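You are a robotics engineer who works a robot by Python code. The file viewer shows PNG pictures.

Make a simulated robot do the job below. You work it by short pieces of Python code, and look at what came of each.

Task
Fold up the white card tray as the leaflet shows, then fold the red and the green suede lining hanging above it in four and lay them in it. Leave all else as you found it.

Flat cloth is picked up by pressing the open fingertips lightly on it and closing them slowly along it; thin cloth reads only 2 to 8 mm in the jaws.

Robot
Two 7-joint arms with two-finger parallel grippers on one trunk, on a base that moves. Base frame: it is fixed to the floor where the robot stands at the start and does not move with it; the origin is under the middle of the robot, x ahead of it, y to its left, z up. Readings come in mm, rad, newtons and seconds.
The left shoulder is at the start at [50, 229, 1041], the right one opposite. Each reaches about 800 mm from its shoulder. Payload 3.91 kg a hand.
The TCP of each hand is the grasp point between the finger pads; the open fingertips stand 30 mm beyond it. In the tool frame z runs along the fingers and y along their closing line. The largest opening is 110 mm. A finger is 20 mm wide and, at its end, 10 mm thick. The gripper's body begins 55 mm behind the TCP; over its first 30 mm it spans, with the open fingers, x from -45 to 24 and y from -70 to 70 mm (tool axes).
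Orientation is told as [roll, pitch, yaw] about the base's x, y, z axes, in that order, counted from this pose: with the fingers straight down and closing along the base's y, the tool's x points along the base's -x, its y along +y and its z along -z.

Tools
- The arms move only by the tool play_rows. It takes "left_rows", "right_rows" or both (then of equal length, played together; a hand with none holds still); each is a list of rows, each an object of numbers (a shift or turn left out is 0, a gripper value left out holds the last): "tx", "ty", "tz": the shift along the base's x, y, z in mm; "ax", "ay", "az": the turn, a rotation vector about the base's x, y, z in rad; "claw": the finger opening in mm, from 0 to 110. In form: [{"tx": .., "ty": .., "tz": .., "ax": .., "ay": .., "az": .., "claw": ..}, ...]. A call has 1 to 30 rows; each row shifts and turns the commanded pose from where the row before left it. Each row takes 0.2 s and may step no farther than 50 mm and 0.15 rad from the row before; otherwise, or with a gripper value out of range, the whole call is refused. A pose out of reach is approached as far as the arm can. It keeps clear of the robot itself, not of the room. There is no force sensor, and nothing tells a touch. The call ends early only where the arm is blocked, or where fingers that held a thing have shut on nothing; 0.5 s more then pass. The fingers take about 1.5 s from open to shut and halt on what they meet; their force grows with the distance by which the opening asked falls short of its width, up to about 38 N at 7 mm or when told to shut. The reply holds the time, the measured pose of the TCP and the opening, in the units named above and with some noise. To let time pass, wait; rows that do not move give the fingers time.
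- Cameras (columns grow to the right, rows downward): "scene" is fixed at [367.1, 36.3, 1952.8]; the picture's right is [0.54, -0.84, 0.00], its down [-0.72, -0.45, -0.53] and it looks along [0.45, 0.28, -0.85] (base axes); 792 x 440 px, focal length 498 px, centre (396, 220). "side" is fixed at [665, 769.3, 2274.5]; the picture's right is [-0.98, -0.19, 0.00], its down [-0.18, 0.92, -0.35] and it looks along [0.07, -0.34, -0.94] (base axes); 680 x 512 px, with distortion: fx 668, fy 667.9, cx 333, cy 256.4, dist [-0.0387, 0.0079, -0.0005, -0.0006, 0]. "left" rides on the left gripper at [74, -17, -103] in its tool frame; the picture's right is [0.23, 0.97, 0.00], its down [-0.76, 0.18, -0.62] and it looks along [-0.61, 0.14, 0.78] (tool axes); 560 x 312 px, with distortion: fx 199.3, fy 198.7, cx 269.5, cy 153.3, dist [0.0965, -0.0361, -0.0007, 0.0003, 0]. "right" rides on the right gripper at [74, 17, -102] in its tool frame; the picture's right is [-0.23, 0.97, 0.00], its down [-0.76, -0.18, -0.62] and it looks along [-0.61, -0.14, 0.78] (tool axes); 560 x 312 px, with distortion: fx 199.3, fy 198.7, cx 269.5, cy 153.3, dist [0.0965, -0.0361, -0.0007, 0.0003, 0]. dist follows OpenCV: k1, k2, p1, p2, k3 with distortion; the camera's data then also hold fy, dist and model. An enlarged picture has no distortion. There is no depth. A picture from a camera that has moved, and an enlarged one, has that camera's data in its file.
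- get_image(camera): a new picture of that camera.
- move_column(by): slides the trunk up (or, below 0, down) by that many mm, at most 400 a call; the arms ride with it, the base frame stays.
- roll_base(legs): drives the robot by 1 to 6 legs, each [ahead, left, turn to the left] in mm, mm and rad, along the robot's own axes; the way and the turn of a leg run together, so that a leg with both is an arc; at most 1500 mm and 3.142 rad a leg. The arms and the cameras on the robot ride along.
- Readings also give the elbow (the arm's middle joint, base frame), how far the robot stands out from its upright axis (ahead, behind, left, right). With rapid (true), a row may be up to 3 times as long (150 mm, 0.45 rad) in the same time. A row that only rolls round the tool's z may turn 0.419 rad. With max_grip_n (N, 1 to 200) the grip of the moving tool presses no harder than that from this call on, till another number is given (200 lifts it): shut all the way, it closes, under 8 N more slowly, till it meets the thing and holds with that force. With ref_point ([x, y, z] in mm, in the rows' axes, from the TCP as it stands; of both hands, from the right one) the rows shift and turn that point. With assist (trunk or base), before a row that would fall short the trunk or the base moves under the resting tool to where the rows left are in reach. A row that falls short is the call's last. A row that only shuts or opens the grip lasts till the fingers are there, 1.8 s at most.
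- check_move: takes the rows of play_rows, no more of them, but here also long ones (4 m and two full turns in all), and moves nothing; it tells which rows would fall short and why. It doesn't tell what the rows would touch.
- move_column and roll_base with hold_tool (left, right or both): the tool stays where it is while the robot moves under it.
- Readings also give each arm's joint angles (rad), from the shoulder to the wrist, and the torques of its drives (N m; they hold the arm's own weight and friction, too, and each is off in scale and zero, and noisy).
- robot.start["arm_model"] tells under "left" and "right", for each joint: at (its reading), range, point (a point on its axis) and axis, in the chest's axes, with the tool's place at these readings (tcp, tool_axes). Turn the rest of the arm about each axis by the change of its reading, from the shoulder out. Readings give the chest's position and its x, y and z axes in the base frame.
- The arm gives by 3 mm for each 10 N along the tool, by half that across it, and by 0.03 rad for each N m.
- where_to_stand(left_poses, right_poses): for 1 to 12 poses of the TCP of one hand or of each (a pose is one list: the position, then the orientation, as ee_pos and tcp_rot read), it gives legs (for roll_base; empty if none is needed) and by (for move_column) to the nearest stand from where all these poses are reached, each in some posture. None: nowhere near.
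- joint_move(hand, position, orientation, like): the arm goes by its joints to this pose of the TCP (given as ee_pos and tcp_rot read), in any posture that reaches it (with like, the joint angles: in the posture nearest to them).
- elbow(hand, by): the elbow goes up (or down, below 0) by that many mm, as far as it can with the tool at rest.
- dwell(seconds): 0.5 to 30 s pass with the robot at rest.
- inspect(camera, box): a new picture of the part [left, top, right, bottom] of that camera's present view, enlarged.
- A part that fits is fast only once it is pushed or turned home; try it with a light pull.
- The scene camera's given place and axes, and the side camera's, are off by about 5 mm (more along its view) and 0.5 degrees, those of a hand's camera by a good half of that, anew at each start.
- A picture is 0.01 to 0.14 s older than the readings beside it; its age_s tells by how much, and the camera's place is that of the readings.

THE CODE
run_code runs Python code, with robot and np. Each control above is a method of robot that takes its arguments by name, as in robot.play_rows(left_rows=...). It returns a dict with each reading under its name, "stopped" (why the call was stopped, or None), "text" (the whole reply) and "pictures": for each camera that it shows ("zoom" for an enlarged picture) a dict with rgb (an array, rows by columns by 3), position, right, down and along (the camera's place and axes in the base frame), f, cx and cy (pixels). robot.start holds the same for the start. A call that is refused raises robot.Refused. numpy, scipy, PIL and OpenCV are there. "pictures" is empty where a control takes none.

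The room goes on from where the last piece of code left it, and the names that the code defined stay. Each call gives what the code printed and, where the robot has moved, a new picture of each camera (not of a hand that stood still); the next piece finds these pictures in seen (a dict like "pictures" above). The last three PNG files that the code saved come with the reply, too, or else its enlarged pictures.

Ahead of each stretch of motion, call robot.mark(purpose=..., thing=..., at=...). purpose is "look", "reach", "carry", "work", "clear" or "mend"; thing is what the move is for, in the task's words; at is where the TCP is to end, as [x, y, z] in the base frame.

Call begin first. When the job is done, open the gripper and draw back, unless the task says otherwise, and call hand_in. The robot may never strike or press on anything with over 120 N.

Request:
begin()

```text
The code runs in /workdir/runs/start0.
time_s: 0.0
left_ee_pos: [371.3, 370.2, 1002.2]
left_tcp_rot: [-0.009, -0.003, 0.005]
left_gripper_width: 109.9
left_joint angles: [-0.255, 2.007, 0.49, 1.923, 2.042, -1.602, 0.529]
left_joint torques: [8.21, 8.32, 5.19, -2.98, 0.06, -0.14, -0.14]
left_elbow: [102.1, 506.1, 1172.0]
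right_ee_pos: [352.2, -32.7, 1001.6]
right_tcp_rot: [-0.005, 0.002, 0.0]
right_gripper_width: 109.9
right_joint angles: [2.053, 0.393, -1.593, 1.885, -1.098, 1.593, -1.651]
right_joint torques: [9.61, 2.17, 6.75, -3.33, 0.09, -0.12, 0.06]
right_elbow: [311.1, -329.0, 1177.2]
trunk travel left (down, up): [-261.0, 242.0]
robot x, y, heading: [3.1, 1.3, 0.001]
stands out: [420.0, 300.0, 580.0, 380.0]
chest position: [0.2, -0.0, 1041.1]
chest axes: [[1.0, 0.0, 0.0], [0.0, 1.0, 0.0], [0.0, 0.0, 1.0]]
at 0 s; pictures: scene, right, left, side
```

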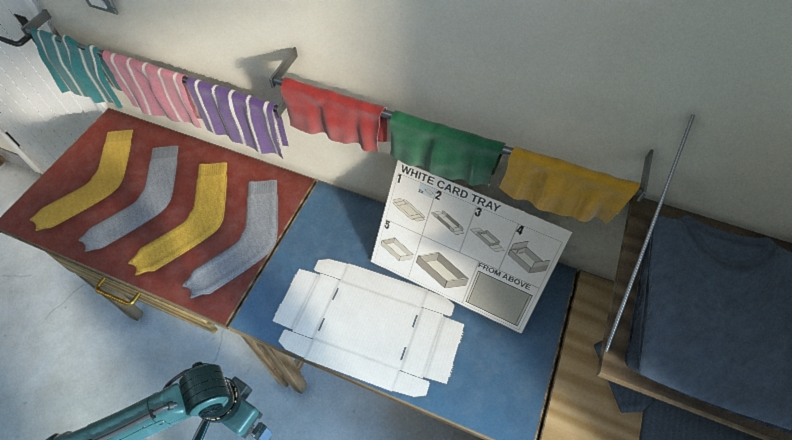

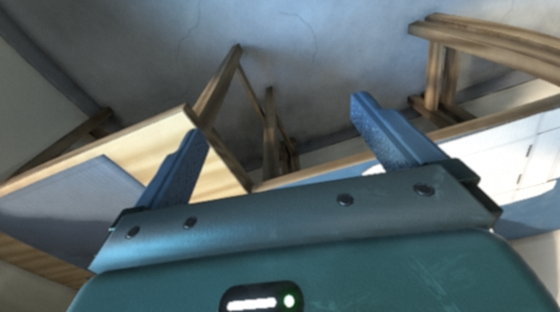

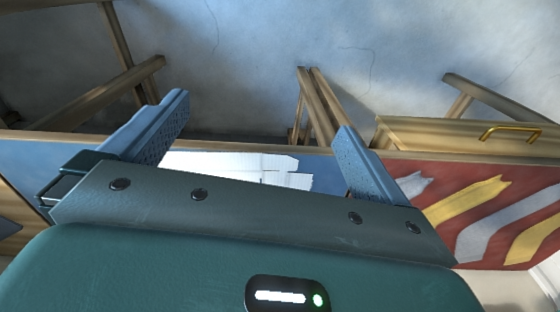

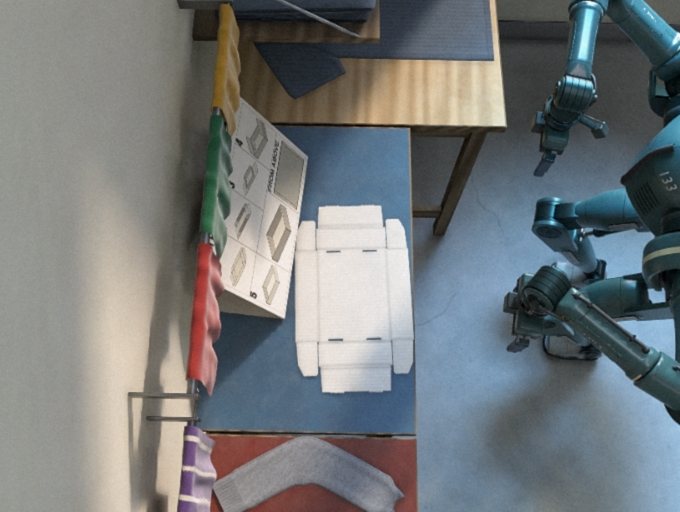

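```python
import pickle
from PIL import Image
print(robot.start.keys())
for k,v in robot.start['pictures'].items():
    print(k,{a:(b if a!='rgb' else b.shape) for a,b in v.items()})
print(robot.start['arm_model'])
r=robot.inspect(camera='scene',box=[360,150,590,340])
Image.fromarray(r['pictures']['zoom']['rgb']).save('leaf.png')
r=robot.inspect(camera='scene',box=[260,245,480,410])
Image.fromarray(r['pictures']['zoom']['rgb']).save('blank.png')
r=robot.inspect(camera='side',box=[260,190,460,410])
Image.fromarray(r['pictures']['zoom']['rgb']).save('blank2.png')
print({a:(b if a!='rgb' else b.shape) for a,b in r['pictures']['zoom'].items()})
```

```text
dict_keys(['stopped', 'text', 'time_s', 'left_ee_pos', 'left_tcp_rot', 'left_gripper_width', 'left_joint angles', 'left_joint torques', 'left_elbow', 'right_ee_pos', 'right_tcp_rot', 'right_gripper_width', 'right_joint angles', 'right_joint torques', 'right_elbow', 'trunk travel left (down, up)', 'robot x, y, heading', 'stands out', 'chest position', 'chest axes', 'pictures', 'arm_model'])
scene {'position': array([ 367.1,   36.3, 1952.8]), 'right': array([ 0.5353, -0.8446,  0.    ]), 'down': array([-0.7166, -0.4542, -0.5294]), 'along': array([ 0.4471,  0.2834, -0.8484]), 'f': 497.6, 'cx': 396.0, 'cy': 220.0, 'age_s': 0.128, 'rgb': (440, 792, 3)}
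right {'position': array([ 279.1,  -15. , 1104.1]), 'right': array([ 0.2253,  0.9743, -0.0052]), 'down': array([ 0.7633, -0.1733,  0.6224]), 'along': array([ 0.6055, -0.1441, -0.7827]), 'f': 199.3, 'cx': 269.5, 'cy': 153.3, 'fy': 198.7, 'dist': array([ 0.0965, -0.0361, -0.0007,  0.0003,  0.    ]), 'model': 'radial', 'age_s': 0.103, 'rgb': (312, 560, 3)}
left {'position': array([ 296.7,  353.2, 1104.7]), 'right': array([-0.2329,  0.9725, -0.0087]), 'down': array([0.7592, 0.1874, 0.6233]), 'along': array([ 0.6078,  0.1386, -0.7819]), 'f': 199.3, 'cx': 269.5, 'cy': 153.3, 'fy': 198.7, 'dist': array([ 0.0965, -0.0361, -0.0007,  0.0003,  0.    ]), 'model': 'radial', 'age_s': 0.093, 'rgb': (312, 560, 3)}
side {'position': array([ 665. ,  769.3, 2274.5]), 'right': array([-0.9816, -0.191 ,  0.    ]), 'down': array([-0.1793,  0.9213, -0.3452]), 'along': array([ 0.0659, -0.3388, -0.9385]), 'f': 668.0, 'cx': 333.0, 'cy': 256.4, 'fy': 667.9, 'dist': array([-0.0387,  0.0079, -0.0005, -0.0006,  0.    ]), 'model': 'radial', 'age_s': 0.096, 'rgb': (512, 680, 3)}
{'left': {'at': [-0.25517, 2.00643, 0.49079, 1.92318, 2.04273, -1.60204, 0.52866], 'range': [[-1.15192, 2.96706], [-0.40143, 2.56563], [-2.56563, 2.56563], [0.03491, 2.51327], [-2.86234, 2.86234], [-2.00713, 2.00713], [-3.00197, 3.00197]], 'point': [[50.0, 164.6, 0.0], [50.0, 229.0, 0.0], [59.9, 313.3, 38.0], [102.2, 506.1, 130.4], [194.0, 473.7, 143.1], [370.5, 371.8, 150.8], [370.7, 371.4, 95.8]], 'axis': [[0.0, -1.0, 0.0], [0.9676, 0.0, -0.2524], [-0.1065, -0.9066, -0.4084], [0.2542, 0.3722, -0.8926], [-0.8654, 0.4996, -0.0382], [-0.5002, -0.8659, 0.0057], [-0.0031, 0.0084, 1.0]], 'slides': [False, False, False, False, False, False, False], 'tcp': [371.1, 370.2, -39.2], 'tool_axes': [[-1.0, -0.0048, -0.0031], [-0.0048, 1.0, -0.0084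], [0.0031, -0.0084, -1.0]]}, 'right': {'at': [2.05233, 0.3927, -1.59349, 1.88478, -1.09711, 1.59314, -1.65108], 'range': [[-1.15192, 2.96706], [-0.40143, 2.56563], [-2.56563, 2.56563], [0.03491, 2.51327], [-2.86234, 2.86234], [-2.00713, 2.00713], [-3.00197, 3.00197]], 'point': [[50.0, -164.6, 0.0], [50.0, -229.0, 0.0], [126.1, -264.6, 39.8], [310.8, -329.2, 135.8], [336.2, -235.1, 146.6], [352.4, -31.7, 150.1], [352.4, -32.0, 95.1]], 'axis': [[0.0, -1.0, 0.0], [0.4632, 0.0, -0.8862], [0.8188, -0.3827, 0.4279], [-0.4554, 0.021, 0.89], [0.0796, 0.9967, 0.0172], [-0.9968, 0.0796, 0.0007], [-0.0011, -0.005, -1.0]], 'slides': [False, False, False, False, False, False, False], 'tcp': [352.2, -32.7, -39.9], 'tool_axes': [[-1.0, -0.0006, 0.0011], [-0.0006, 1.0, -0.005], [-0.0011, -0.005, -1.0]]}}
{'position': array([ 665. ,  769.3, 2274.5]), 'right': array([-0.9816, -0.191 ,  0.    ]), 'down': array([-0.1793,  0.9213, -0.3452]), 'along': array([ 0.0659, -0.3388, -0.9385]), 'f': 1552.5, 'cx': 276.7, 'cy': 154.5, 'age_s': 0.096, 'rgb': (513, 680, 3)}
at 0 s; pictures: leaf.png, blank.png, blank2.png
```

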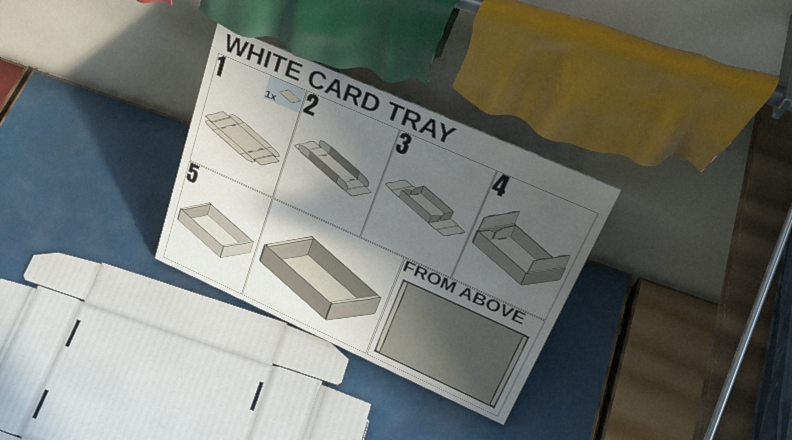

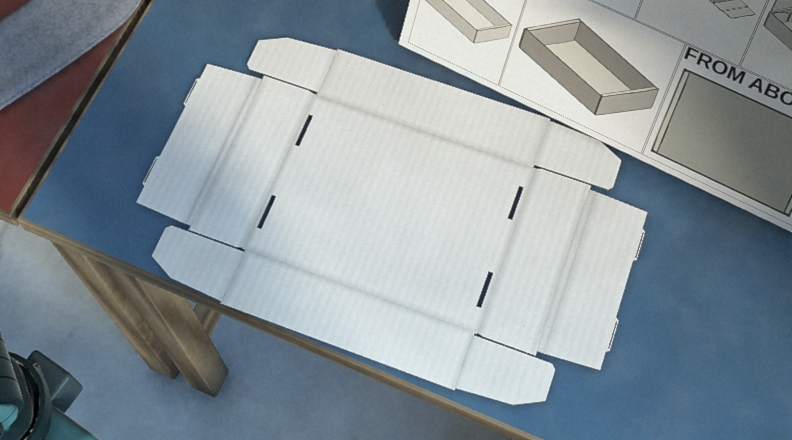

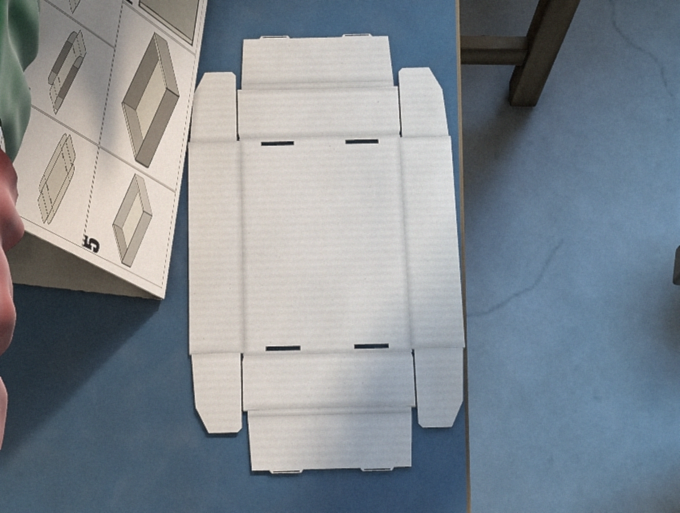

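```python
def zoom(cam,box,name=None):
    r=robot.inspect(camera=cam,box=box)
    p=r['pictures']['zoom']
    if name: Image.fromarray(p['rgb']).save(name)
    return p
zoom('scene',[375,170,480,250],'l1.png')
zoom('scene',[455,195,570,290],'l2.png')
zoom('scene',[370,225,540,335],'l3.png')
```

```text
at 0 s; pictures: l1.png, l2.png, l3.png
```

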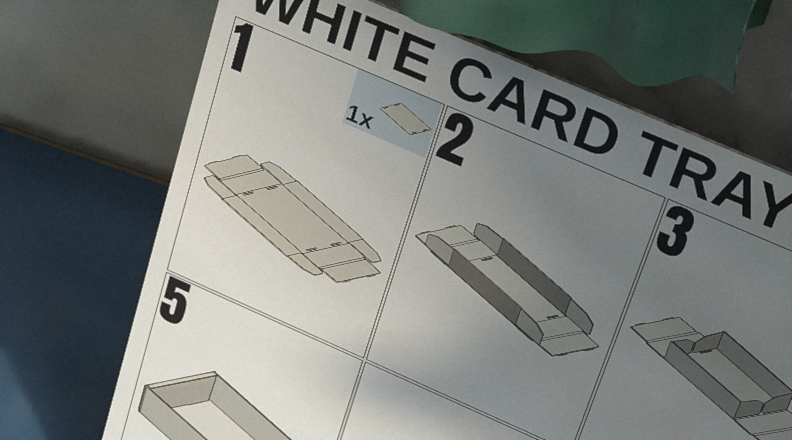

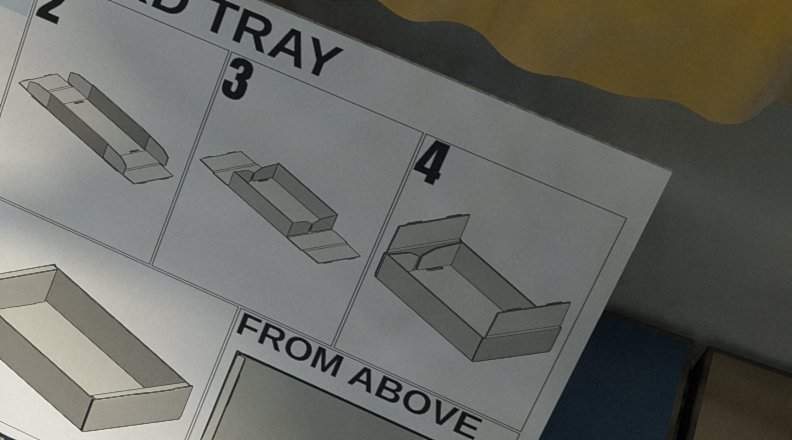

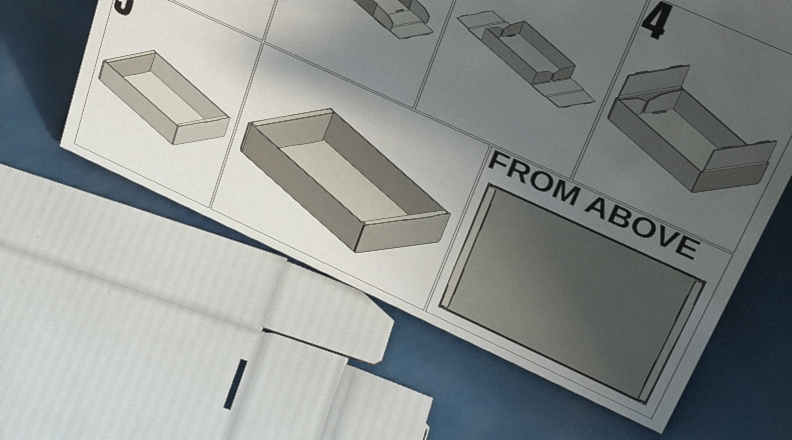

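```python
import cv2
from PIL import ImageDraw
def ray(p,u,v):
    fx=p['f']; fy=p.get('fy',fx)
    if 'dist' in p and p['dist'] is not None:
        K=np.array([[fx,0,p['cx']],[0,fy,p['cy']],[0,0,1.]])
        xy=cv2.undistortPoints(np.array([[[u,v]]],float),K,np.array(p['dist'],float))[0,0]
    else:
        xy=np.array([(u-p['cx'])/fx,(v-p['cy'])/fy])
    d=np.array(p['along'])+xy[0]*np.array(p['right'])+xy[1]*np.array(p['down'])
    return np.array(p['position'],float),d/np.linalg.norm(d)
def onz(p,u,v,z):
    o,d=ray(p,u,v); return o+d*(z-o[2])/d[2]
def onplane(p,u,v,p0,n):
    o,d=ray(p,u,v); n=np.array(n,float); return o+d*np.dot(np.array(p0)-o,n)/np.dot(d,n)
def tri(*obs):
    A=np.zeros((3,3));b=np.zeros(3);rs=[]
    for p,u,v in obs:
        o,d=ray(p,u,v);M=np.eye(3)-np.outer(d,d);A+=M;b+=M@o;rs.append((o,M))
    x=np.linalg.solve(A,b)
    return x,[round(float(np.linalg.norm(M@(x-o))),1) for o,M in rs]
def proj(p,X):
    X=np.atleast_2d(np.array(X,float))-np.array(p['position'])
    c=np.stack([X@np.array(p['right']),X@np.array(p['down']),X@np.array(p['along'])],1)
    x=c[:,0]/c[:,2];y=c[:,1]/c[:,2]
    if 'dist' in p and p['dist'] is not None:
        k1,k2,p1,p2,k3=p['dist'];r2=x*x+y*y;s=1+k1*r2+k2*r2*r2+k3*r2**3
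        x,y=x*s+2*p1*x*y+p2*(r2+2*x*x),y*s+p1*(r2+2*y*y)+2*p2*x*y
    return np.stack([p['f']*x+p['cx'],p.get('fy',p['f'])*y+p['cy']],1)
np.set_printoptions(precision=1,suppress=True)
A1=zoom('scene',[265,250,385,370],'a1.png')
A2=zoom('scene',[360,285,480,405],'a2.png')
for p in (A1,A2): print(p['rgb'].shape,p['f'])
B0=zoom('side',[285,195,425,400],'b0.png')
```

```text
(440, 792, 3) 1824.5
(440, 792, 3) 1824.5
at 0 s; pictures: a1.png, a2.png, b0.png
```

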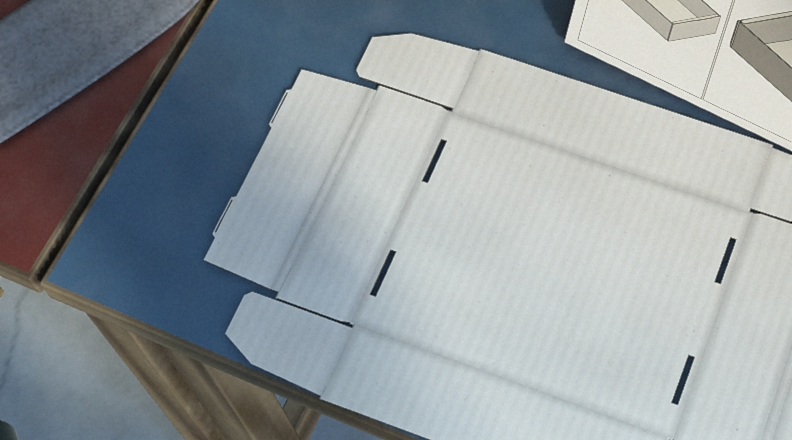

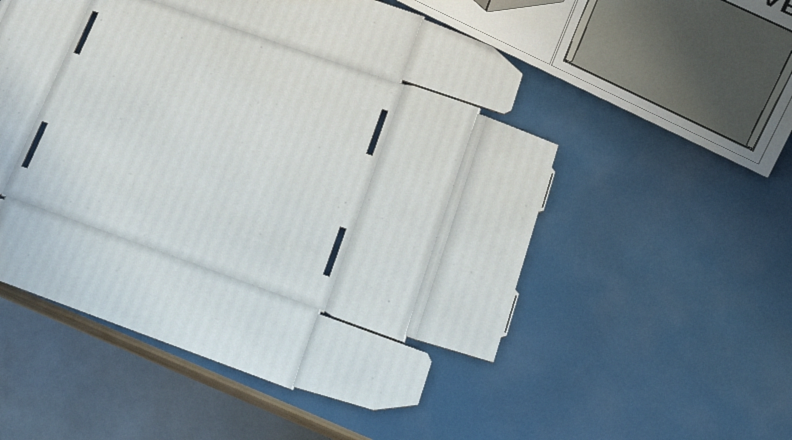

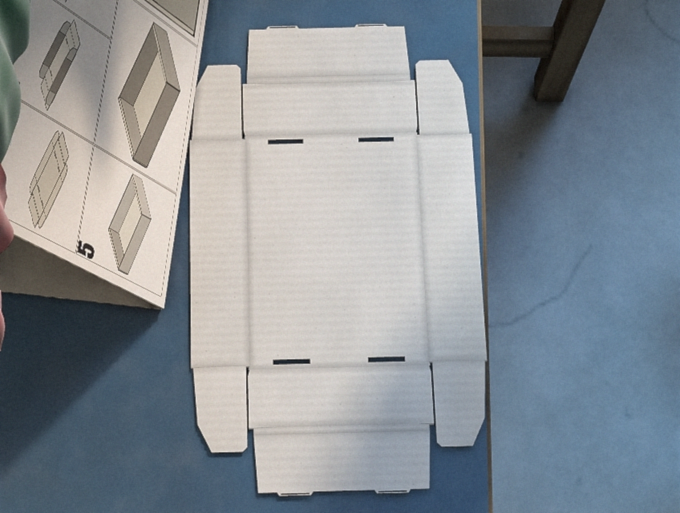

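```python
prs=[((434,161),(291.5,361.5)),((383,273),(386.5,359)),((725,261),(285.5,142)),((682,380),(376,139.5)),
((301,70),(258,492)),((204,260),(430,488)),((480,49),(191,367)),((321,398),(486,361))]
for a,b in prs:
    print(tri((A1,*a),(B0,*b)))
for a,b in [((558,145),(249,30)),((494,361),(405,27)),((293,389),(471,133)),((424,17),(190,140))]:
    print(tri((A2,*a),(B0,*b)))
```

```text
(array([718.4, 433. , 792.1]), [6.9, 6.9])
(array([634.8, 414.2, 793.1]), [6.4, 6.4])
(array([764.1, 226.6, 792.9]), [7.2, 7.2])
(array([680.2, 208.3, 795.1]), [7.1, 7.1])
(array([724.9, 553.6, 791.3]), [7.2, 7.2])
(array([577.8, 520.6, 792.6]), [5.8, 5.8])
(array([806.2, 455.8, 792.3]), [7.5, 7.5])
(array([546.4, 398.1, 792. ]), [5.8, 5.8])
(array([820.9, 120.3, 794.3]), [7.5, 7.5])
(array([673.8,  88.2, 796.8]), [6.0, 6.0])
(array([593.4, 184.4, 796.2]), [6.4, 6.4])
(array([853.3, 242.2, 792.8]), [7.5, 7.5])
at 0 s; pictures: none, as the robot has not moved
```

```python
L0=zoom('left',[150,120,340,226],'L0.png')
R0=zoom('right',[440,100,560,230],'R0.png')
S0=zoom('side',[130,0,470,420],'S0.png')
print(L0['rgb'].shape,R0['rgb'].shape)
```

```text
(312, 560, 3) (312, 560, 3)
at 0 s; pictures: L0.png, R0.png, S0.png
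```

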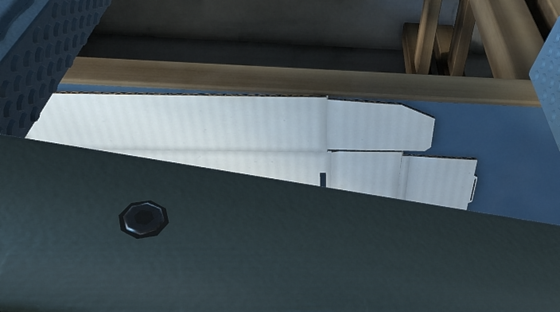

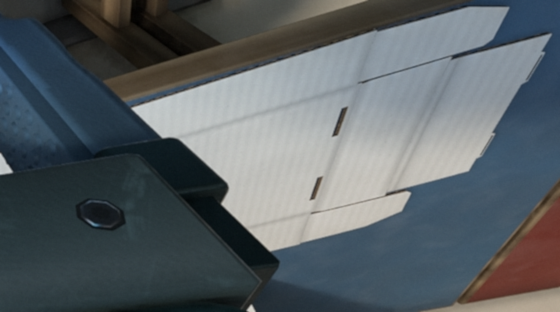

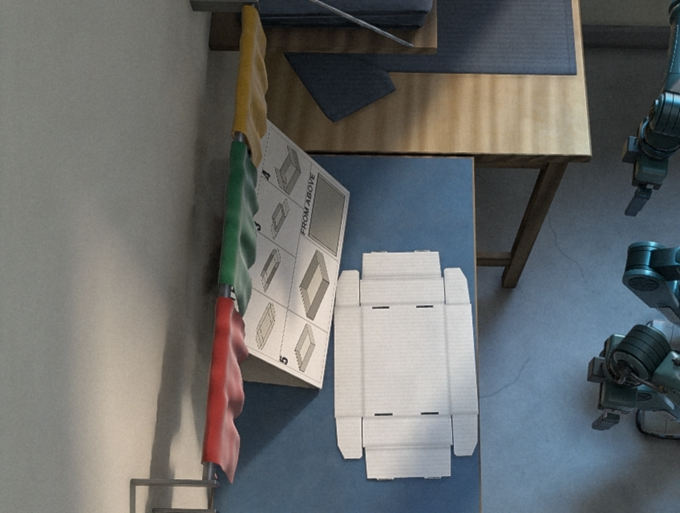

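```python
print(tri((R0,551,34),(L0,477,159)))
print(tri((R0,377,30),(L0,328,97)))
print(tri((R0,361,82),(L0,329,150)))
print(tri((R0,551,34),(L0,477,159),(A1,204,260),(B0,430,488)))
print(tri((R0,377,30),(L0,328,97),(A1,321,398),(B0,486,361)))
print(tri((R0,340,122),(A1,383,273),(B0,386.5,359)))
print(tri((R0,316,188),(A1,434,161),(B0,291.5,361.5)))
print(tri((L0,477,159),(A1,204,260)),tri((L0,477,159),(B0,430,488)))
```

```text
(array([578.7, 518. , 781.7]), [2.3, 2.3])
(array([547.7, 395.9, 781.3]), [2.2, 2.2])
(array([595. , 407. , 782.9]), [2.6, 2.6])
(array([578.6, 520. , 782.4]), [3.2, 2.8, 8.1, 5.2])
(array([546.9, 396.9, 782.8]), [3.1, 2.2, 7.5, 5.4])
(array([635.5, 413.9, 782.1]), [2.3, 7.5, 7.0])
(array([719.7, 433. , 781.1]), [2.4, 7.6, 7.6])
(array([572.5, 517.7, 793.2]), [4.4, 4.4]) (array([582. , 517.6, 782.2]), [1.1, 1.1])
at 0 s; pictures: none, as the robot has not moved
```

```python
C1=zoom('scene',[265,40,520,200],'c1.png')
C2=zoom('side',[120,90,330,440],'c2.png')
C3=zoom('scene',[200,140,620,440],'c3.png')
```

```text
at 0 s; pictures: c1.png, c2.png, c3.png
```

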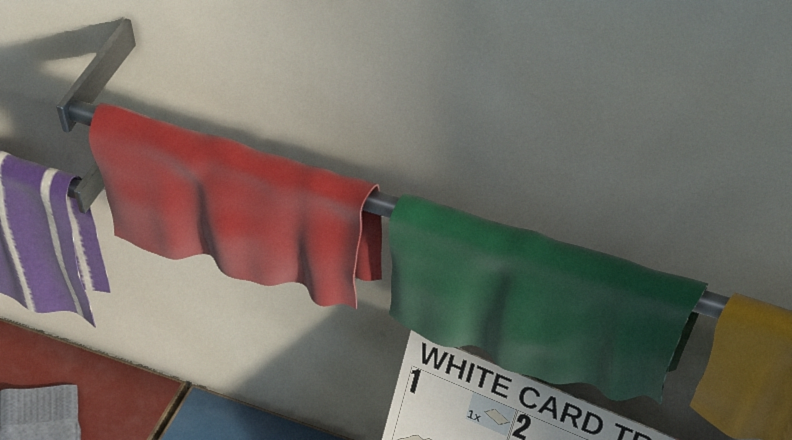

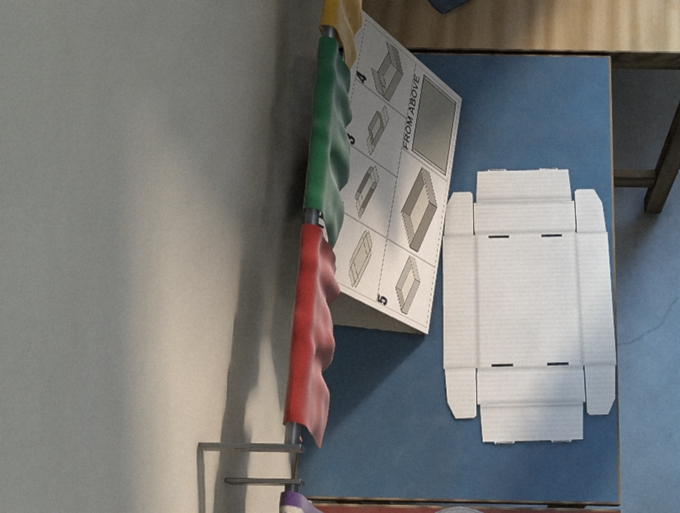

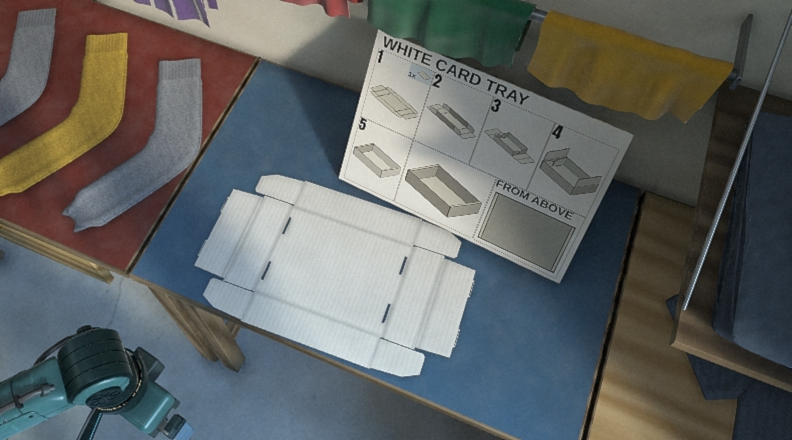

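```python
from scipy.optimize import least_squares
from scipy.spatial.transform import Rotation as Rot
def corr(p,c):
    q=dict(p); R=Rot.from_rotvec(c[3:]).as_matrix()
    q['position']=np.array(p['position'])+c[:3]
    for k in('right','down','along'): q[k]=R@np.array(p[k])
    return q
# name, planar?, observations (camidx, pic, u, v)
PT=[('sLF',1,[(0,A1,434,161),(1,B0,291.5,361.5),(3,R0,316,188)]),
('sLN',1,[(0,A1,383,273),(1,B0,386.5,359),(3,R0,340,122)]),
('sRF',1,[(0,A1,725,261),(1,B0,285.5,142)]),
('sRN',1,[(0,A1,682,380),(1,B0,376,139.5)]),
('iLF',1,[(0,A1,301,70),(1,B0,258,492)]),
('iLN',1,[(0,A1,204,260),(1,B0,430,488),(3,R0,551,34),(2,L0,477,159)]),
('wLF',1,[(0,A1,480,49),(1,B0,191,367)]),
('wLN',1,[(0,A1,321,398),(1,B0,486,361),(3,R0,377,30),(2,L0,328,97)]),
('cLN',1,[(0,A1,352,325),(1,B0,431.5,363),(3,R0,361,82),(2,L0,329,150)]),
('cLF',1,[(0,A1,452,109),(1,B0,248,367),(3,R0,311,213)]),
('cRN',1,[(0,A2,322,313),(1,B0,418,134)]),
('cRF',1,[(0,A2,403,82),(1,B0,243.5,138)]),
('iRF',1,[(0,A2,558,145),(1,B0,249,30)]),
('iRN',1,[(0,A2,494,361),(1,B0,405,27)]),
('wRN',1,[(0,A2,293,389),(1,B0,471,133)]),
('wRF',1,[(0,A2,424,17),(1,B0,190,140)]),
('leafBL',0,[(0,C3,339,177),(1,C2,428,333)]),
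('leafBR',0,[(0,C3,559,282),(1,C2,462,98)]),
('redLL',0,[(0,C1,114,236),(1,C2,320,447)]),
('redTR',0,[(0,C1,378,185),(1,C2,312,225)]),
('grnTR',0,[(0,C1,707,284),(1,C2,330,37)]),
]
X0=np.array([tri(*[(p,u,v) for _,p,u,v in o])[0] for n,pl,o in PT])
sig=np.array([[5,5,6,.0087,.0087,.0087]]*2+[[3.5,3.5,3.5,.005,.005,.005]]*2)
def res(x):
    c=x[:24].reshape(4,6);z=x[24];X=x[25:].reshape(-1,3);r=list((c/sig).ravel())
    for (n,pl,o),Xi in zip(PT,X):
        for ci,p,u,v in o:
            r+=list((proj(corr(p,c[ci]),Xi)[0]-[u,v])/(1.0 if pl else 3.0))
        if pl: r.append((Xi[2]-z)/0.7)
    return np.array(r)
s=least_squares(res,np.r_[np.zeros(24),783,X0.ravel()],x_scale=np.r_[sig.ravel(),1,np.ones(X0.size)])
CC=s.x[:24].reshape(4,6);XP={n:x for (n,_,_),x in zip(PT,s.x[25:].reshape(-1,3))}
print(s.cost,s.x[24]); print(CC*[1,1,1,1000,1000,1000])
cov=np.linalg.inv(s.jac.T@s.jac);print('sd z',cov[24,24]**.5)
for n in XP: print(n,XP[n])
CI={'scene':0,'side':1}
def cs(p): return corr(p,CC[0])
def cd(p): return corr(p,CC[1])
zt=s.x[24]-3
TFL=onz(cd(C2),619,503,zt);TFR=onz(cd(C2),610,56,zt);TBL=onz(cs(C3),260,59,zt);TBR=onz(cs(C3),641,190,zt)
print(TFL,TFR,TBL,TBR,onz(cs(C3),131,274,zt))
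d=TFL-TFR;print('table ang',np.degrees(np.arctan2(-d[0],d[1])))
d=XP['iLN']+XP['iLF']-XP['iRN']-XP['iRF'];print('blank ang',np.degrees(np.arctan2(-d[0],d[1])))
```

```text
7.394917066738097 779.4750170929958
[[-1.1  0.1  2.1 -5.5 -6.1 -2.4]
 [ 1.  -0.8 -2.6  4.1  2.1  2.1]
 [-0.8  1.6 -0.8  1.3  1.1  1.3]
 [ 0.9 -1.3  0.9  0.9 -2.2 -0.8]]
sd z 4.249169285650234
sLF [723.5 433.5 779.5]
sLN [639.3 414.6 779.7]
sRF [769.7 225.2 779.4]
sRN [685.3 206.6 779.5]
iLF [729.8 554.9 779.4]
iLN [581.7 521.7 779.4]
wLF [812.  456.5 779.5]
wLN [550.1 398.2 779.2]
cLN [598.9 410.3 779.8]
cLF [762.  446.  779.3]
cRN [647.4 192.4 779.4]
cRF [810.3 228.8 779.4]
iRF [827.5 117.6 779.4]
iRN [679.5  84.7 779.6]
wRN [597.7 182.5 779.6]
wRF [859.9 240.9 779.4]
leafBL [847.9 407.1 787.1]
leafBR [880.7  -9.1 787.9]
redLL [ 900.1  647.2 1114.5]
redTR [ 948.5  421.6 1252. ]
grnTR [ 987.5  184.5 1256.6]
[513.  604.3 776.5] [ 644.  -146.7  776.5] [988.2 691.4 776.5] [1122.2  -62.6  776.5] [513.7 602.9 776.5]
table ang 9.898139157133178
blank ang 12.606797040952245
at 0 s; pictures: none, as the robot has not moved
```

```python
TH=np.radians(9.9)
EU=np.array([np.cos(TH),np.sin(TH),0]);EV=np.array([-np.sin(TH),np.cos(TH),0]);EZ=np.array([0,0,1.])
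RT=np.stack([EU,EV,EZ],1)
O=(TFL+TFR)/2;O[2]=0
def T(X): return (np.array(X,float)-O)@RT
def W(x): return np.array(x,float)@RT.T+O
def ortho(p,z,ur=(-60,520),vr=(-420,420),s=1.2,name=None,grid=50):
    # picture: right = -v, up = +u
    vs=np.arange(vr[1],vr[0],-1/s);us=np.arange(ur[1],ur[0],-1/s)
    V,U=np.meshgrid(vs,us);P=W(np.stack([U.ravel(),V.ravel(),np.full(U.size,z)],1))
    uv=proj(p,P).astype(np.float32).reshape(U.shape+(2,))
    im=cv2.remap(np.ascontiguousarray(p['rgb']),uv[...,0],uv[...,1],cv2.INTER_CUBIC)
    im=Image.fromarray(im);d=ImageDraw.Draw(im,'RGBA')
    if grid:
      for v in range(int(np.ceil(vr[0]/grid))*grid,int(vr[1]),grid):
        x=(vr[1]-v)*s;d.line([x,0,x,im.size[1]],fill=(255,255,0,70));d.text((x+2,2),str(v),fill=(255,0,0))
      for u in range(int(np.ceil(ur[0]/grid))*grid,int(ur[1]),grid):
        y=(ur[1]-u)*s;d.line([0,y,im.size[0],y],fill=(255,255,0,70));d.text((2,y),str(u),fill=(255,0,0))
    if name: im.save(name)
    return im
print(O)
for n in XP: print(n,T(XP[n]))
print('robot',T([0,0,0]))
ortho(cd(C2),779,name='o1.png');ortho(cs(C3),779,name='o2.png')
for n,a,b in [('leafTR',(C3,633,135),(C2,362,12)),('redTL',(C1,97,104),(C2,295,424)),('grnTL',(C1,399,196),(C2,315,208)),('redLR',(C1,356,309),(C2,335,262)),('grnLL',(C1,392,316),(C2,340,246)),('brk',(C1,128,19),(C2,199,444))]:
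    x,e=tri((cs(a[0]),*a[1:]),(cd(b[0]),*b[1:]));print(n,T(x),e)
```

```text
[578.5 228.8   0. ]
sLF [178.  176.7 779.5]
sLN [ 91.8 172.5 779.7]
sRF [187.8 -36.5 779.4]
sRN [101.4 -40.2 779.5]
iLF [205.1 295.2 779.4]
iLN [ 53.5 288.  779.4]
wLF [269.2 184.1 779.5]
wLN [  1.1 171.8 779.2]
cLN [ 51.3 175.3 779.8]
cLF [218.1 182.4 779.3]
cRN [ 61.6 -47.7 779.4]
cRF [228.4 -39.9 779.4]
iRF [ 226.2 -152.4  779.4]
iRN [  74.7 -159.3  779.6]
wRN [ 10.9 -49.  779.6]
wRF [279.3 -36.5 779.4]
leafBL [296.  129.3 787.1]
leafBR [ 256.8 -286.4  787.9]
redLL [ 388.7  356.9 1114.5]
redTR [ 397.7  126.2 1252. ]
grnTR [ 395.3 -113.9 1256.6]
robot [-609.2 -126.     0. ]
leafTR [ 400.3 -295.6 1040.5] [7.2, 7.2]
redTL [ 395.   350.4 1250.1] [1.2, 1.2]
grnTL [ 393.9  108.  1252.5] [0.6, 0.6]
redLR [ 384.2  135.  1132.4] [4.6, 4.6]
grnLL [ 384.1  109.5 1131.3] [0.8, 0.8]
brk [ 491.1  374.6 1249. ] [1.1, 1.1]
at 0 s; pictures: o1.png, o2.png
```

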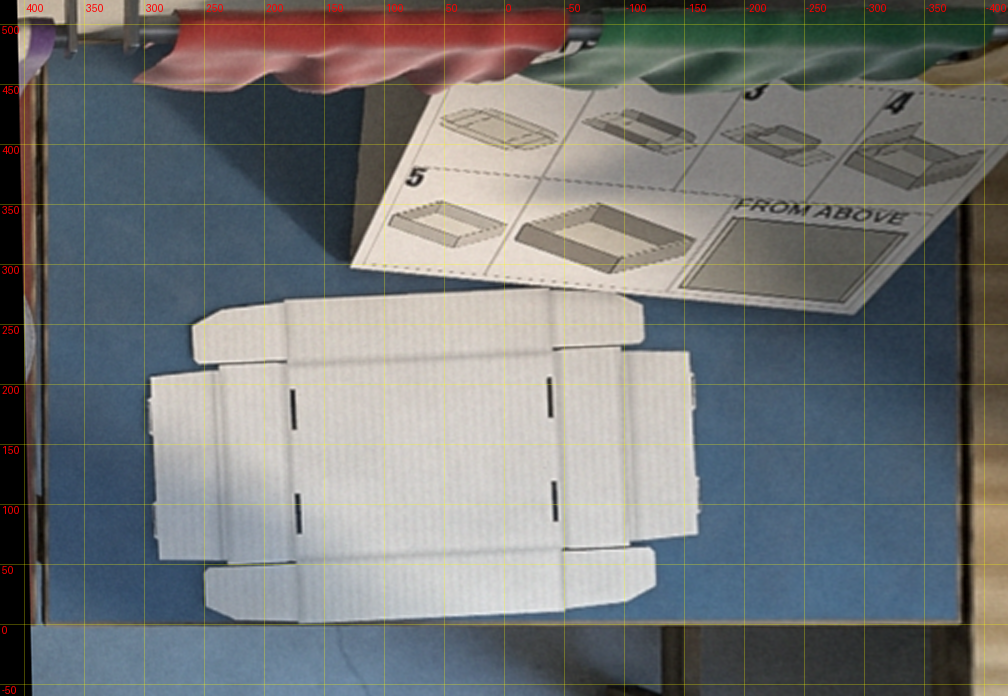

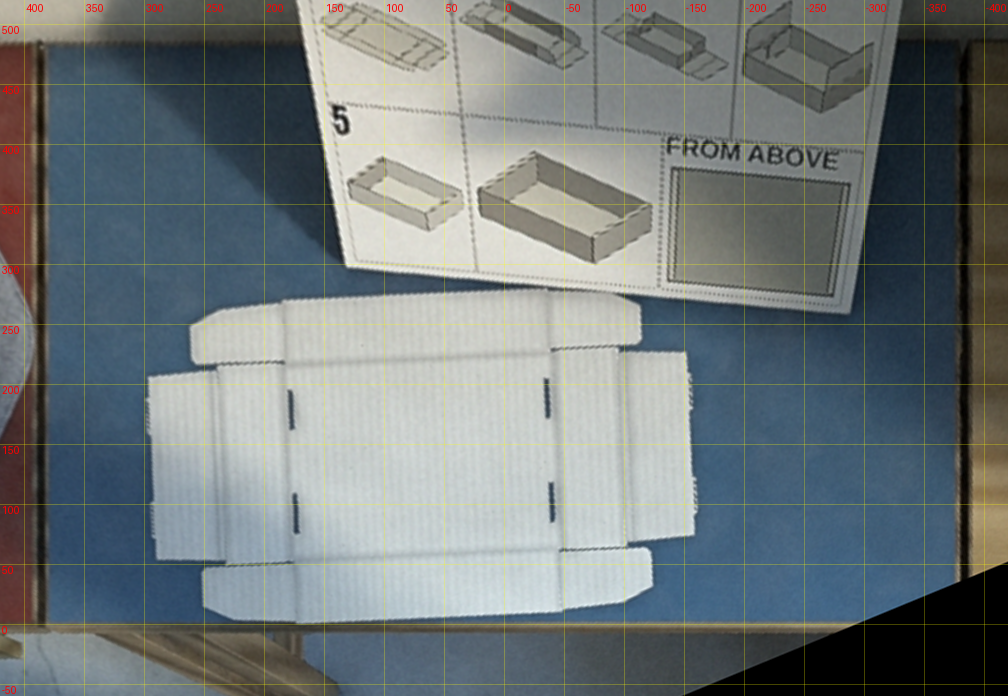

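```python
G1=zoom('side',[490,50,630,190],'g1.png')
G2=zoom('side',[480,245,620,365],'g2.png')
G3=zoom('left',[230,135,325,190],'g3.png')
```

```text
at 0 s; pictures: g1.png, g2.png, g3.png
```

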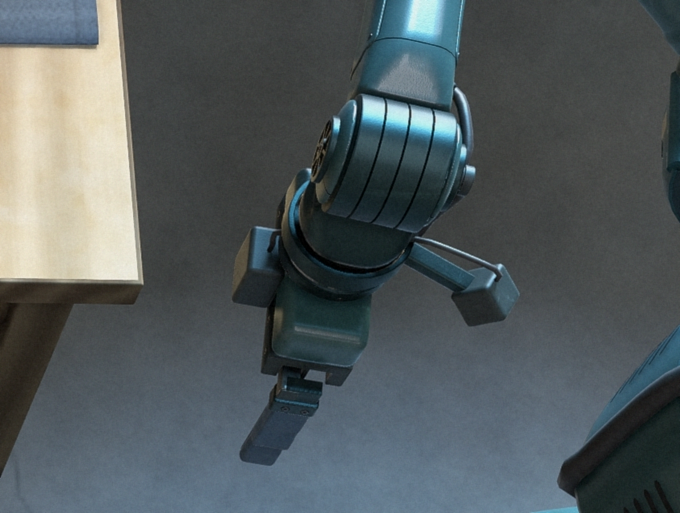

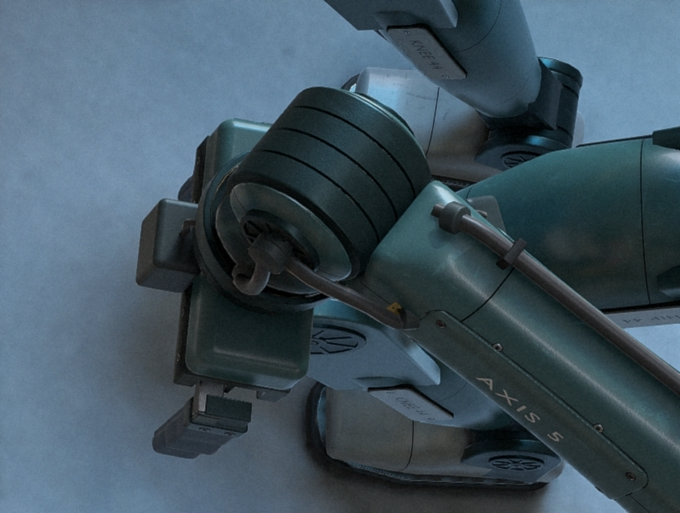

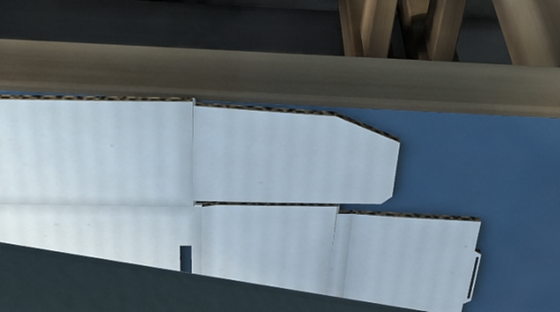

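```python
G4=zoom('left',[90,70,230,180],'g4.png')
G5=zoom('scene',[365,315,475,395],'g5.png')
G6=zoom('side',[295,325,415,405],'g6.png')
```

```text
at 0 s; pictures: g4.png, g5.png, g6.png
```

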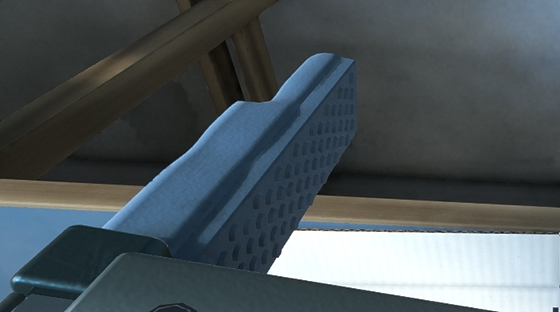

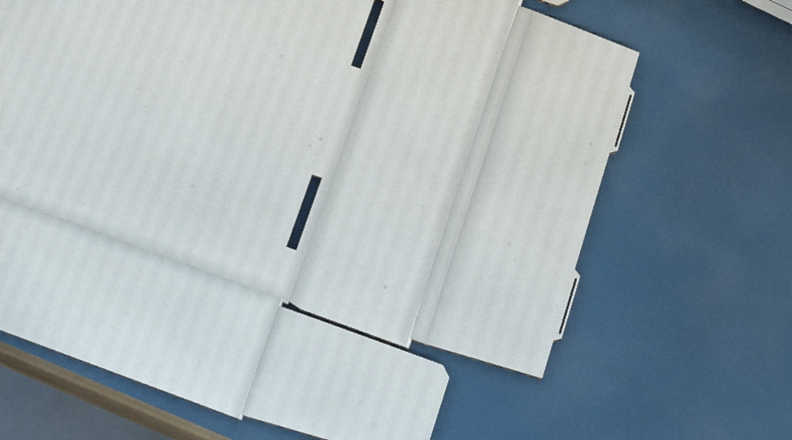

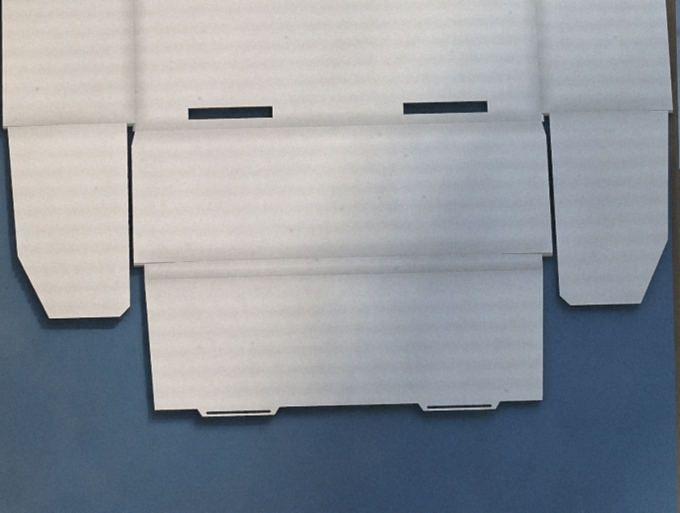

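```python
AM=robot.start['arm_model']
R0T=np.diag([-1.,1,-1])
def rv(a): return Rot.from_rotvec(np.array(a,float)).as_matrix()
def Rx(d): return rv([np.radians(d),0,0])
def Ry(d): return rv([0,np.radians(d),0])
def Rz(d): return rv([0,0,np.radians(d)])
def fk(h,q,pts=False):
    m=AM[h];R=np.eye(3);t=np.zeros(3);P=[];Ax=[]
    for i in range(7):
        a=np.array(m['axis'][i]);a=a/np.linalg.norm(a);p=np.array(m['point'][i])
        P.append(R@p+t);Ax.append(R@a)
        Ri=rv(a*(q[i]-m['at'][i]));t=R@(p-Ri@p)+t;R=R@Ri
    x=R@np.array(m['tcp'])+t;Rt=R@np.array(m['tool_axes']).T
    return (x,Rt,np.array(P),np.array(Ax)) if pts else (x,Rt)
for h in('left','right'):
    x,R,P,Ax=fk(h,np.zeros(7),True);print(h,x,'\n',np.round(R,2),'\n',P,'\n',np.round(Ax,2))
def ik(h,x,R,q0,elb=None,w=0.02):
    lo,hi=np.array(AM[h]['range']).T
    def f(q):
        p,Rq,P,_=fk(h,q,True)
        r=list((p-x))+list(300*Rot.from_matrix(Rq@R.T).as_rotvec())+list(0.3*(q-q0))
        if elb is not None: r+=list(w*(P[3]-elb))
        return r
    s=least_squares(f,np.clip(q0,lo+1e-3,hi-1e-3),bounds=(lo,hi))
    p,Rq,P,_=fk(h,s.x,True)
    return s.x,np.linalg.norm(s.fun[:6]),P[3]
np.set_printoptions(precision=2,suppress=True)
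# chest frame, chest 1170 high, robot 400 before the edge
for h,sg in(('left',1),('right',-1)):
  for nm,R in [('down',R0T),('camout tilt25',Rx(-25*sg)@Rz(-90*sg)@R0T),('camin tilt25',Rx(-25*sg)@Rz(90*sg)@R0T),('up45',Ry(-135)@R0T),('up45 flip',Ry(-135)@Rz(180)@R0T)]:
    x=np.array([500,30*sg,810-1170.]) if 'up' not in nm else np.array([680,100*sg,-30.])
    q0=np.array(AM[h]['at']);out=[]
    for fl in(0,1):
        q=q0.copy()
        if fl: q[4]-=np.pi*np.sign(q[4]);q[5]*=-1;q[6]-=np.pi*np.sign(q[6])
        q,e,el=ik(h,x,R,q,elb=np.array([200,400*sg,-200]))
        print(h,nm,fl,q,round(e,1),el.round())
```

```text
left [  49.8  229.1 -800.1] 
 [[-1.  0. -0.]
 [ 0.  1.  0.]
 [ 0.  0. -1.]] 
 [[  50.   164.6    0. ]
 [  50.   229.     0. ]
 [  50.   229.   -93. ]
 [  69.9  229.  -310. ]
 [  49.9  229.1 -406.1]
 [  49.8  229.1 -610.1]
 [  49.8  229.1 -665.1]] 
 [[ 0. -1.  0.]
 [ 1.  0.  0.]
 [ 0. -0.  1.]
 [-0. -1. -0.]
 [-0. -0.  1.]
 [-0. -1. -0.]
 [ 0. -0.  1.]]
right [  50.  -229.1 -800.1] 
 [[-1.  0.  0.]
 [ 0.  1. -0.]
 [-0. -0. -1.]] 
 [[  50.  -164.6    0. ]
 [  50.  -229.     0. ]
 [  50.  -229.   -93. ]
 [  70.  -229.  -310. ]
 [  50.  -229.1 -406. ]
 [  50.  -229.1 -610.1]
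 [  50.  -229.1 -665.1]] 
 [[ 0. -1.  0.]
 [-1.  0. -0.]
 [ 0. -0. -1.]
 [ 0. -1.  0.]
 [ 0. -0. -1.]
 [-0. -1.  0.]
 [ 0. -0. -1.]]
left down 0 [-1.15  2.57  0.75  1.92  1.72 -0.71  1.16] 168.4 [300. 386.  95.]
left down 1 [-1.15  2.57  0.75  1.92 -1.42  0.71 -1.98] 168.4 [300. 386.  95.]
left camout tilt25 0 [-1.15  2.57  0.64  1.88  2.19 -0.37 -0.85] 136.5 [300. 388.  94.]
left camout tilt25 1 [-1.15  2.57  0.59  2.03 -1.93  0.22 -3.  ] 150.7 [300. 389.  93.]
left camin tilt25 0 [-1.15  2.57  0.64  1.88  2.19 -0.37  2.29] 136.4 [300. 388.  94.]
left camin tilt25 1 [-1.15  2.57  0.64  1.88 -0.95  0.37 -0.85] 136.4 [300. 388.  94.]
left up45 0 [-1.15  2.57  0.74  1.75 -0.66 -1.4   2.42] 133.1 [300. 387.  95.]
left up45 1 [-0.99  2.57  1.07  1.84 -2.86  1.18 -1.24] 259.9 [281. 383. 140.]
left up45 flip 0 [-1.15  2.57  0.74  1.75  2.48  1.4   2.42] 133.2 [300. 387.  95.]
left up45 flip 1 [-1.15  2.57  0.53  1.4   2.13  1.24 -3.  ] 223.9 [300. 389.  92.]
right down 0 [ 0.93  0.15 -1.11  1.24 -2.28  1.64 -2.23] 0.1 [ 303. -257. -178.]
right down 1 [ 0.93  0.15 -1.11  1.24  0.86 -1.64  0.91] 0.1 [ 303. -257. -178.]
right camout tilt25 0 [ 1.77  0.16 -2.57  1.65 -1.75  0.14 -3.  ] 69.4 [ 355. -268.   45.]
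right camout tilt25 1 [ 0.85  0.34 -1.04  1.35  1.17 -1.31 -0.8 ] 0.1 [ 280. -316. -190.]
right camin tilt25 0 [ 0.85  0.34 -1.03  1.35 -1.98  1.31 -0.8 ] 0.1 [ 280. -315. -190.]
right camin tilt25 1 [ 0.85  0.34 -1.03  1.35  1.17 -1.31  2.34] 0.1 [ 280. -315. -190.]
right up45 0 [ 1.95 -0.15 -2.57  1.3  -2.86  1.69 -0.55] 126.7 [ 339. -171.   99.]
right up45 1 [ 0.96  0.23 -1.02  1.12 -1.67 -0.96  2.23] 0.1 [ 307. -283. -166.]
right up45 flip 0 [ 1.95 -0.1  -2.57  1.48 -2.86  1.92 -3.  ] 231.6 [ 342. -189.   98.]
right up45 flip 1 [ 0.96  0.23 -1.01  1.12 -1.68 -0.96 -0.91] 0.1 [ 307. -283. -166.]
at 0 s; pictures: none, as the robot has not moved
```

```python
LAST={}
def show(r,full=False):
    global LAST
    LAST=r
    s='t=%.1f stopped=%s'%(r['time_s'],r['stopped'])
    for h in('left','right'):
        s+='\n %s T=%s w=%.1f q=%s tq=%s'%(h,np.round(T(r[h+'_ee_pos']),1),r[h+'_gripper_width'],np.round(r[h+'_joint angles'],2),np.round(r[h+'_joint torques'],2))
    print(s)
    if full: print(r['text'])
def leg_to(u,v,cur):
    x,y,th=cur;tg=W([u,v,0]);d=Rz(-np.degrees(th))[:2,:2]@(tg[:2]-[x,y]);a=TH-th
    if abs(a)<1e-4: return [float(d[0]),float(d[1]),0.]
    V=np.array([[np.sin(a)/a,-(1-np.cos(a))/a],[(1-np.cos(a))/a,np.sin(a)/a]])
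    s=np.linalg.solve(V,d);return [float(s[0]),float(s[1]),float(a)]
leg=leg_to(-325,-25,(0,0,0));print(leg)
robot.mark(purpose='reach',thing='white card tray',at=[565,560,1112])
r=robot.move_column(by=110);show(r)
r=robot.roll_base(legs=[leg]);show(r,True)
```

```text
[274.80723170532787, 125.26079754840984, 0.17278759594743864]
t=1.9 stopped=None
 left T=[-179.8  174.9 1111.1] w=109.9 q=[-0.26  2.    0.49  1.92  2.04 -1.6   0.53] tq=[ 8.71  8.75  5.47 -3.18  0.18 -0.24 -0.18]
 right T=[-267.6 -218.7 1110.6] w=109.9 q=[ 2.05  0.39 -1.6   1.88 -1.1   1.59 -1.65] tq=[ 9.99  2.82  6.66 -4.5   0.22  0.02  0.03]
t=4.2 stopped=None
 left T=[  47.1  346.1 1111.8] w=109.9 q=[-0.26  2.    0.49  1.92  2.04 -1.6   0.53] tq=[ 8.5   8.32  5.24 -2.93  0.09 -0.14 -0.15]
 right T=[  29.3  -56.8 1111.3] w=109.9 q=[ 2.05  0.39 -1.6   1.88 -1.1   1.59 -1.65] tq=[ 9.71  2.83  6.95 -3.68  0.08 -0.16  0.09]
time_s: 4.2
left_ee_pos: [565.4, 577.9, 1111.8]
left_tcp_rot: [-0.008, -0.003, 0.18]
left_gripper_width: 109.9
left_joint angles: [-0.257, 2.005, 0.492, 1.923, 2.042, -1.602, 0.529]
left_joint torques: [8.5, 8.32, 5.24, -2.93, 0.09, -0.14, -0.15]
left_elbow: [277.1, 664.0, 1281.0]
right_ee_pos: [617.1, 177.9, 1111.3]
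right_tcp_rot: [-0.005, 0.002, 0.176]
right_gripper_width: 109.9
right_joint angles: [2.054, 0.393, -1.595, 1.885, -1.096, 1.592, -1.651]
right_joint torques: [9.71, 2.83, 6.95, -3.68, 0.08, -0.16, 0.09]
right_elbow: [628.2, -122.0, 1287.9]
trunk travel left (down, up): [-371.0, 132.0]
robot x, y, heading: [264.0, 146.4, 0.176]
stands out: [420.0, 300.0, 580.0, 380.0]
chest position: [264.4, 148.7, 1151.3]
chest axes: [[0.9846, 0.1746, -0.0003], [-0.1746, 0.9846, -0.0002], [0.0003, 0.0002, 1.0]]
at 4 s; pictures: scene, right, left, side
```

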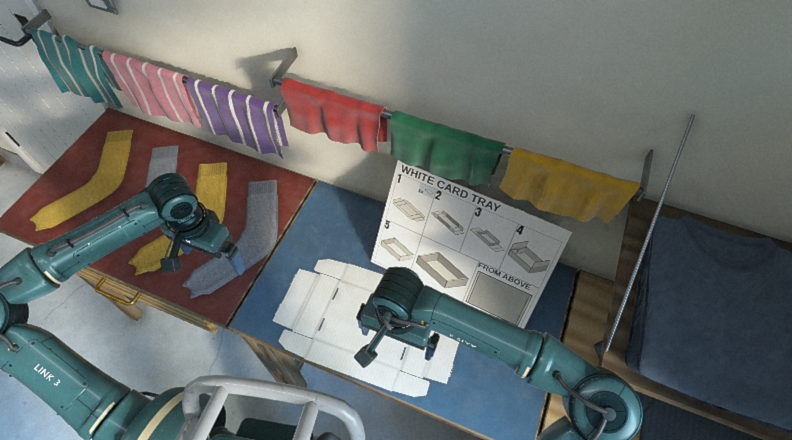

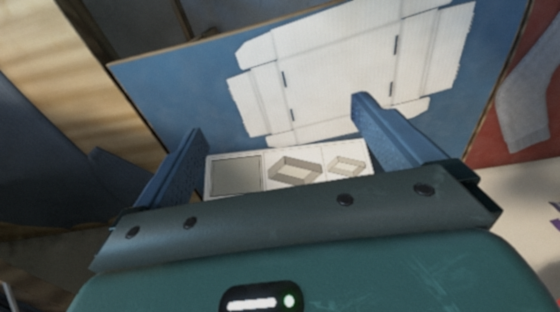

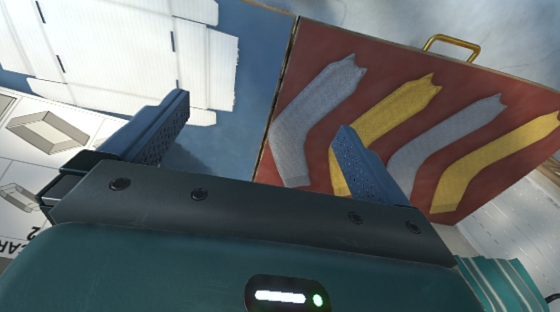

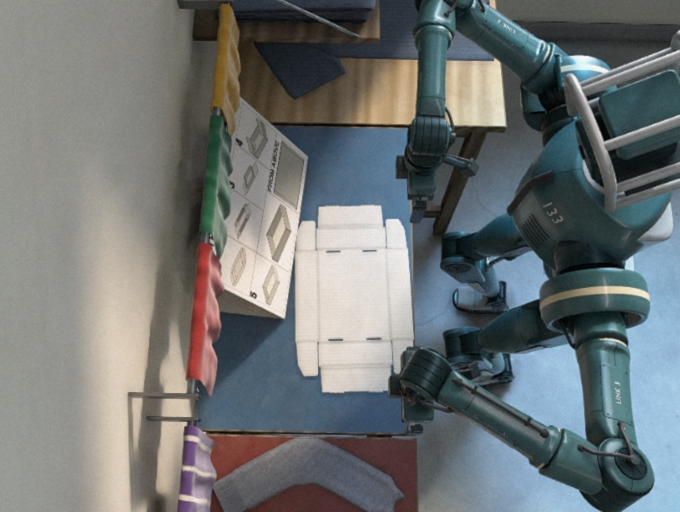

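```python
L1=zoom('left',[0,0,250,140],'L1.png')
R1=zoom('right',[220,0,490,152],'R1.png')
def overlay(p,pts,name,sc=2,col=(255,0,0),lines=None):
    im=Image.fromarray(p['rgb']).resize((p['rgb'].shape[1]*sc,p['rgb'].shape[0]*sc),Image.BICUBIC);d=ImageDraw.Draw(im)
    for X in pts:
        u,v=(proj(p,X)[0]+0.5)*sc-0.5;d.ellipse([u-2,v-2,u+2,v+2],outline=col)
    for L in (lines or []):
        uv=(proj(p,np.array(L))+0.5)*sc-0.5;d.line([tuple(a) for a in uv],fill=(0,200,0))
    im.save(name)
overlay(L1,list(XP.values())[:16],'L1.png');overlay(R1,list(XP.values())[:16],'R1.png')
```

```text
at 4 s; pictures: L1.png, R1.png
```

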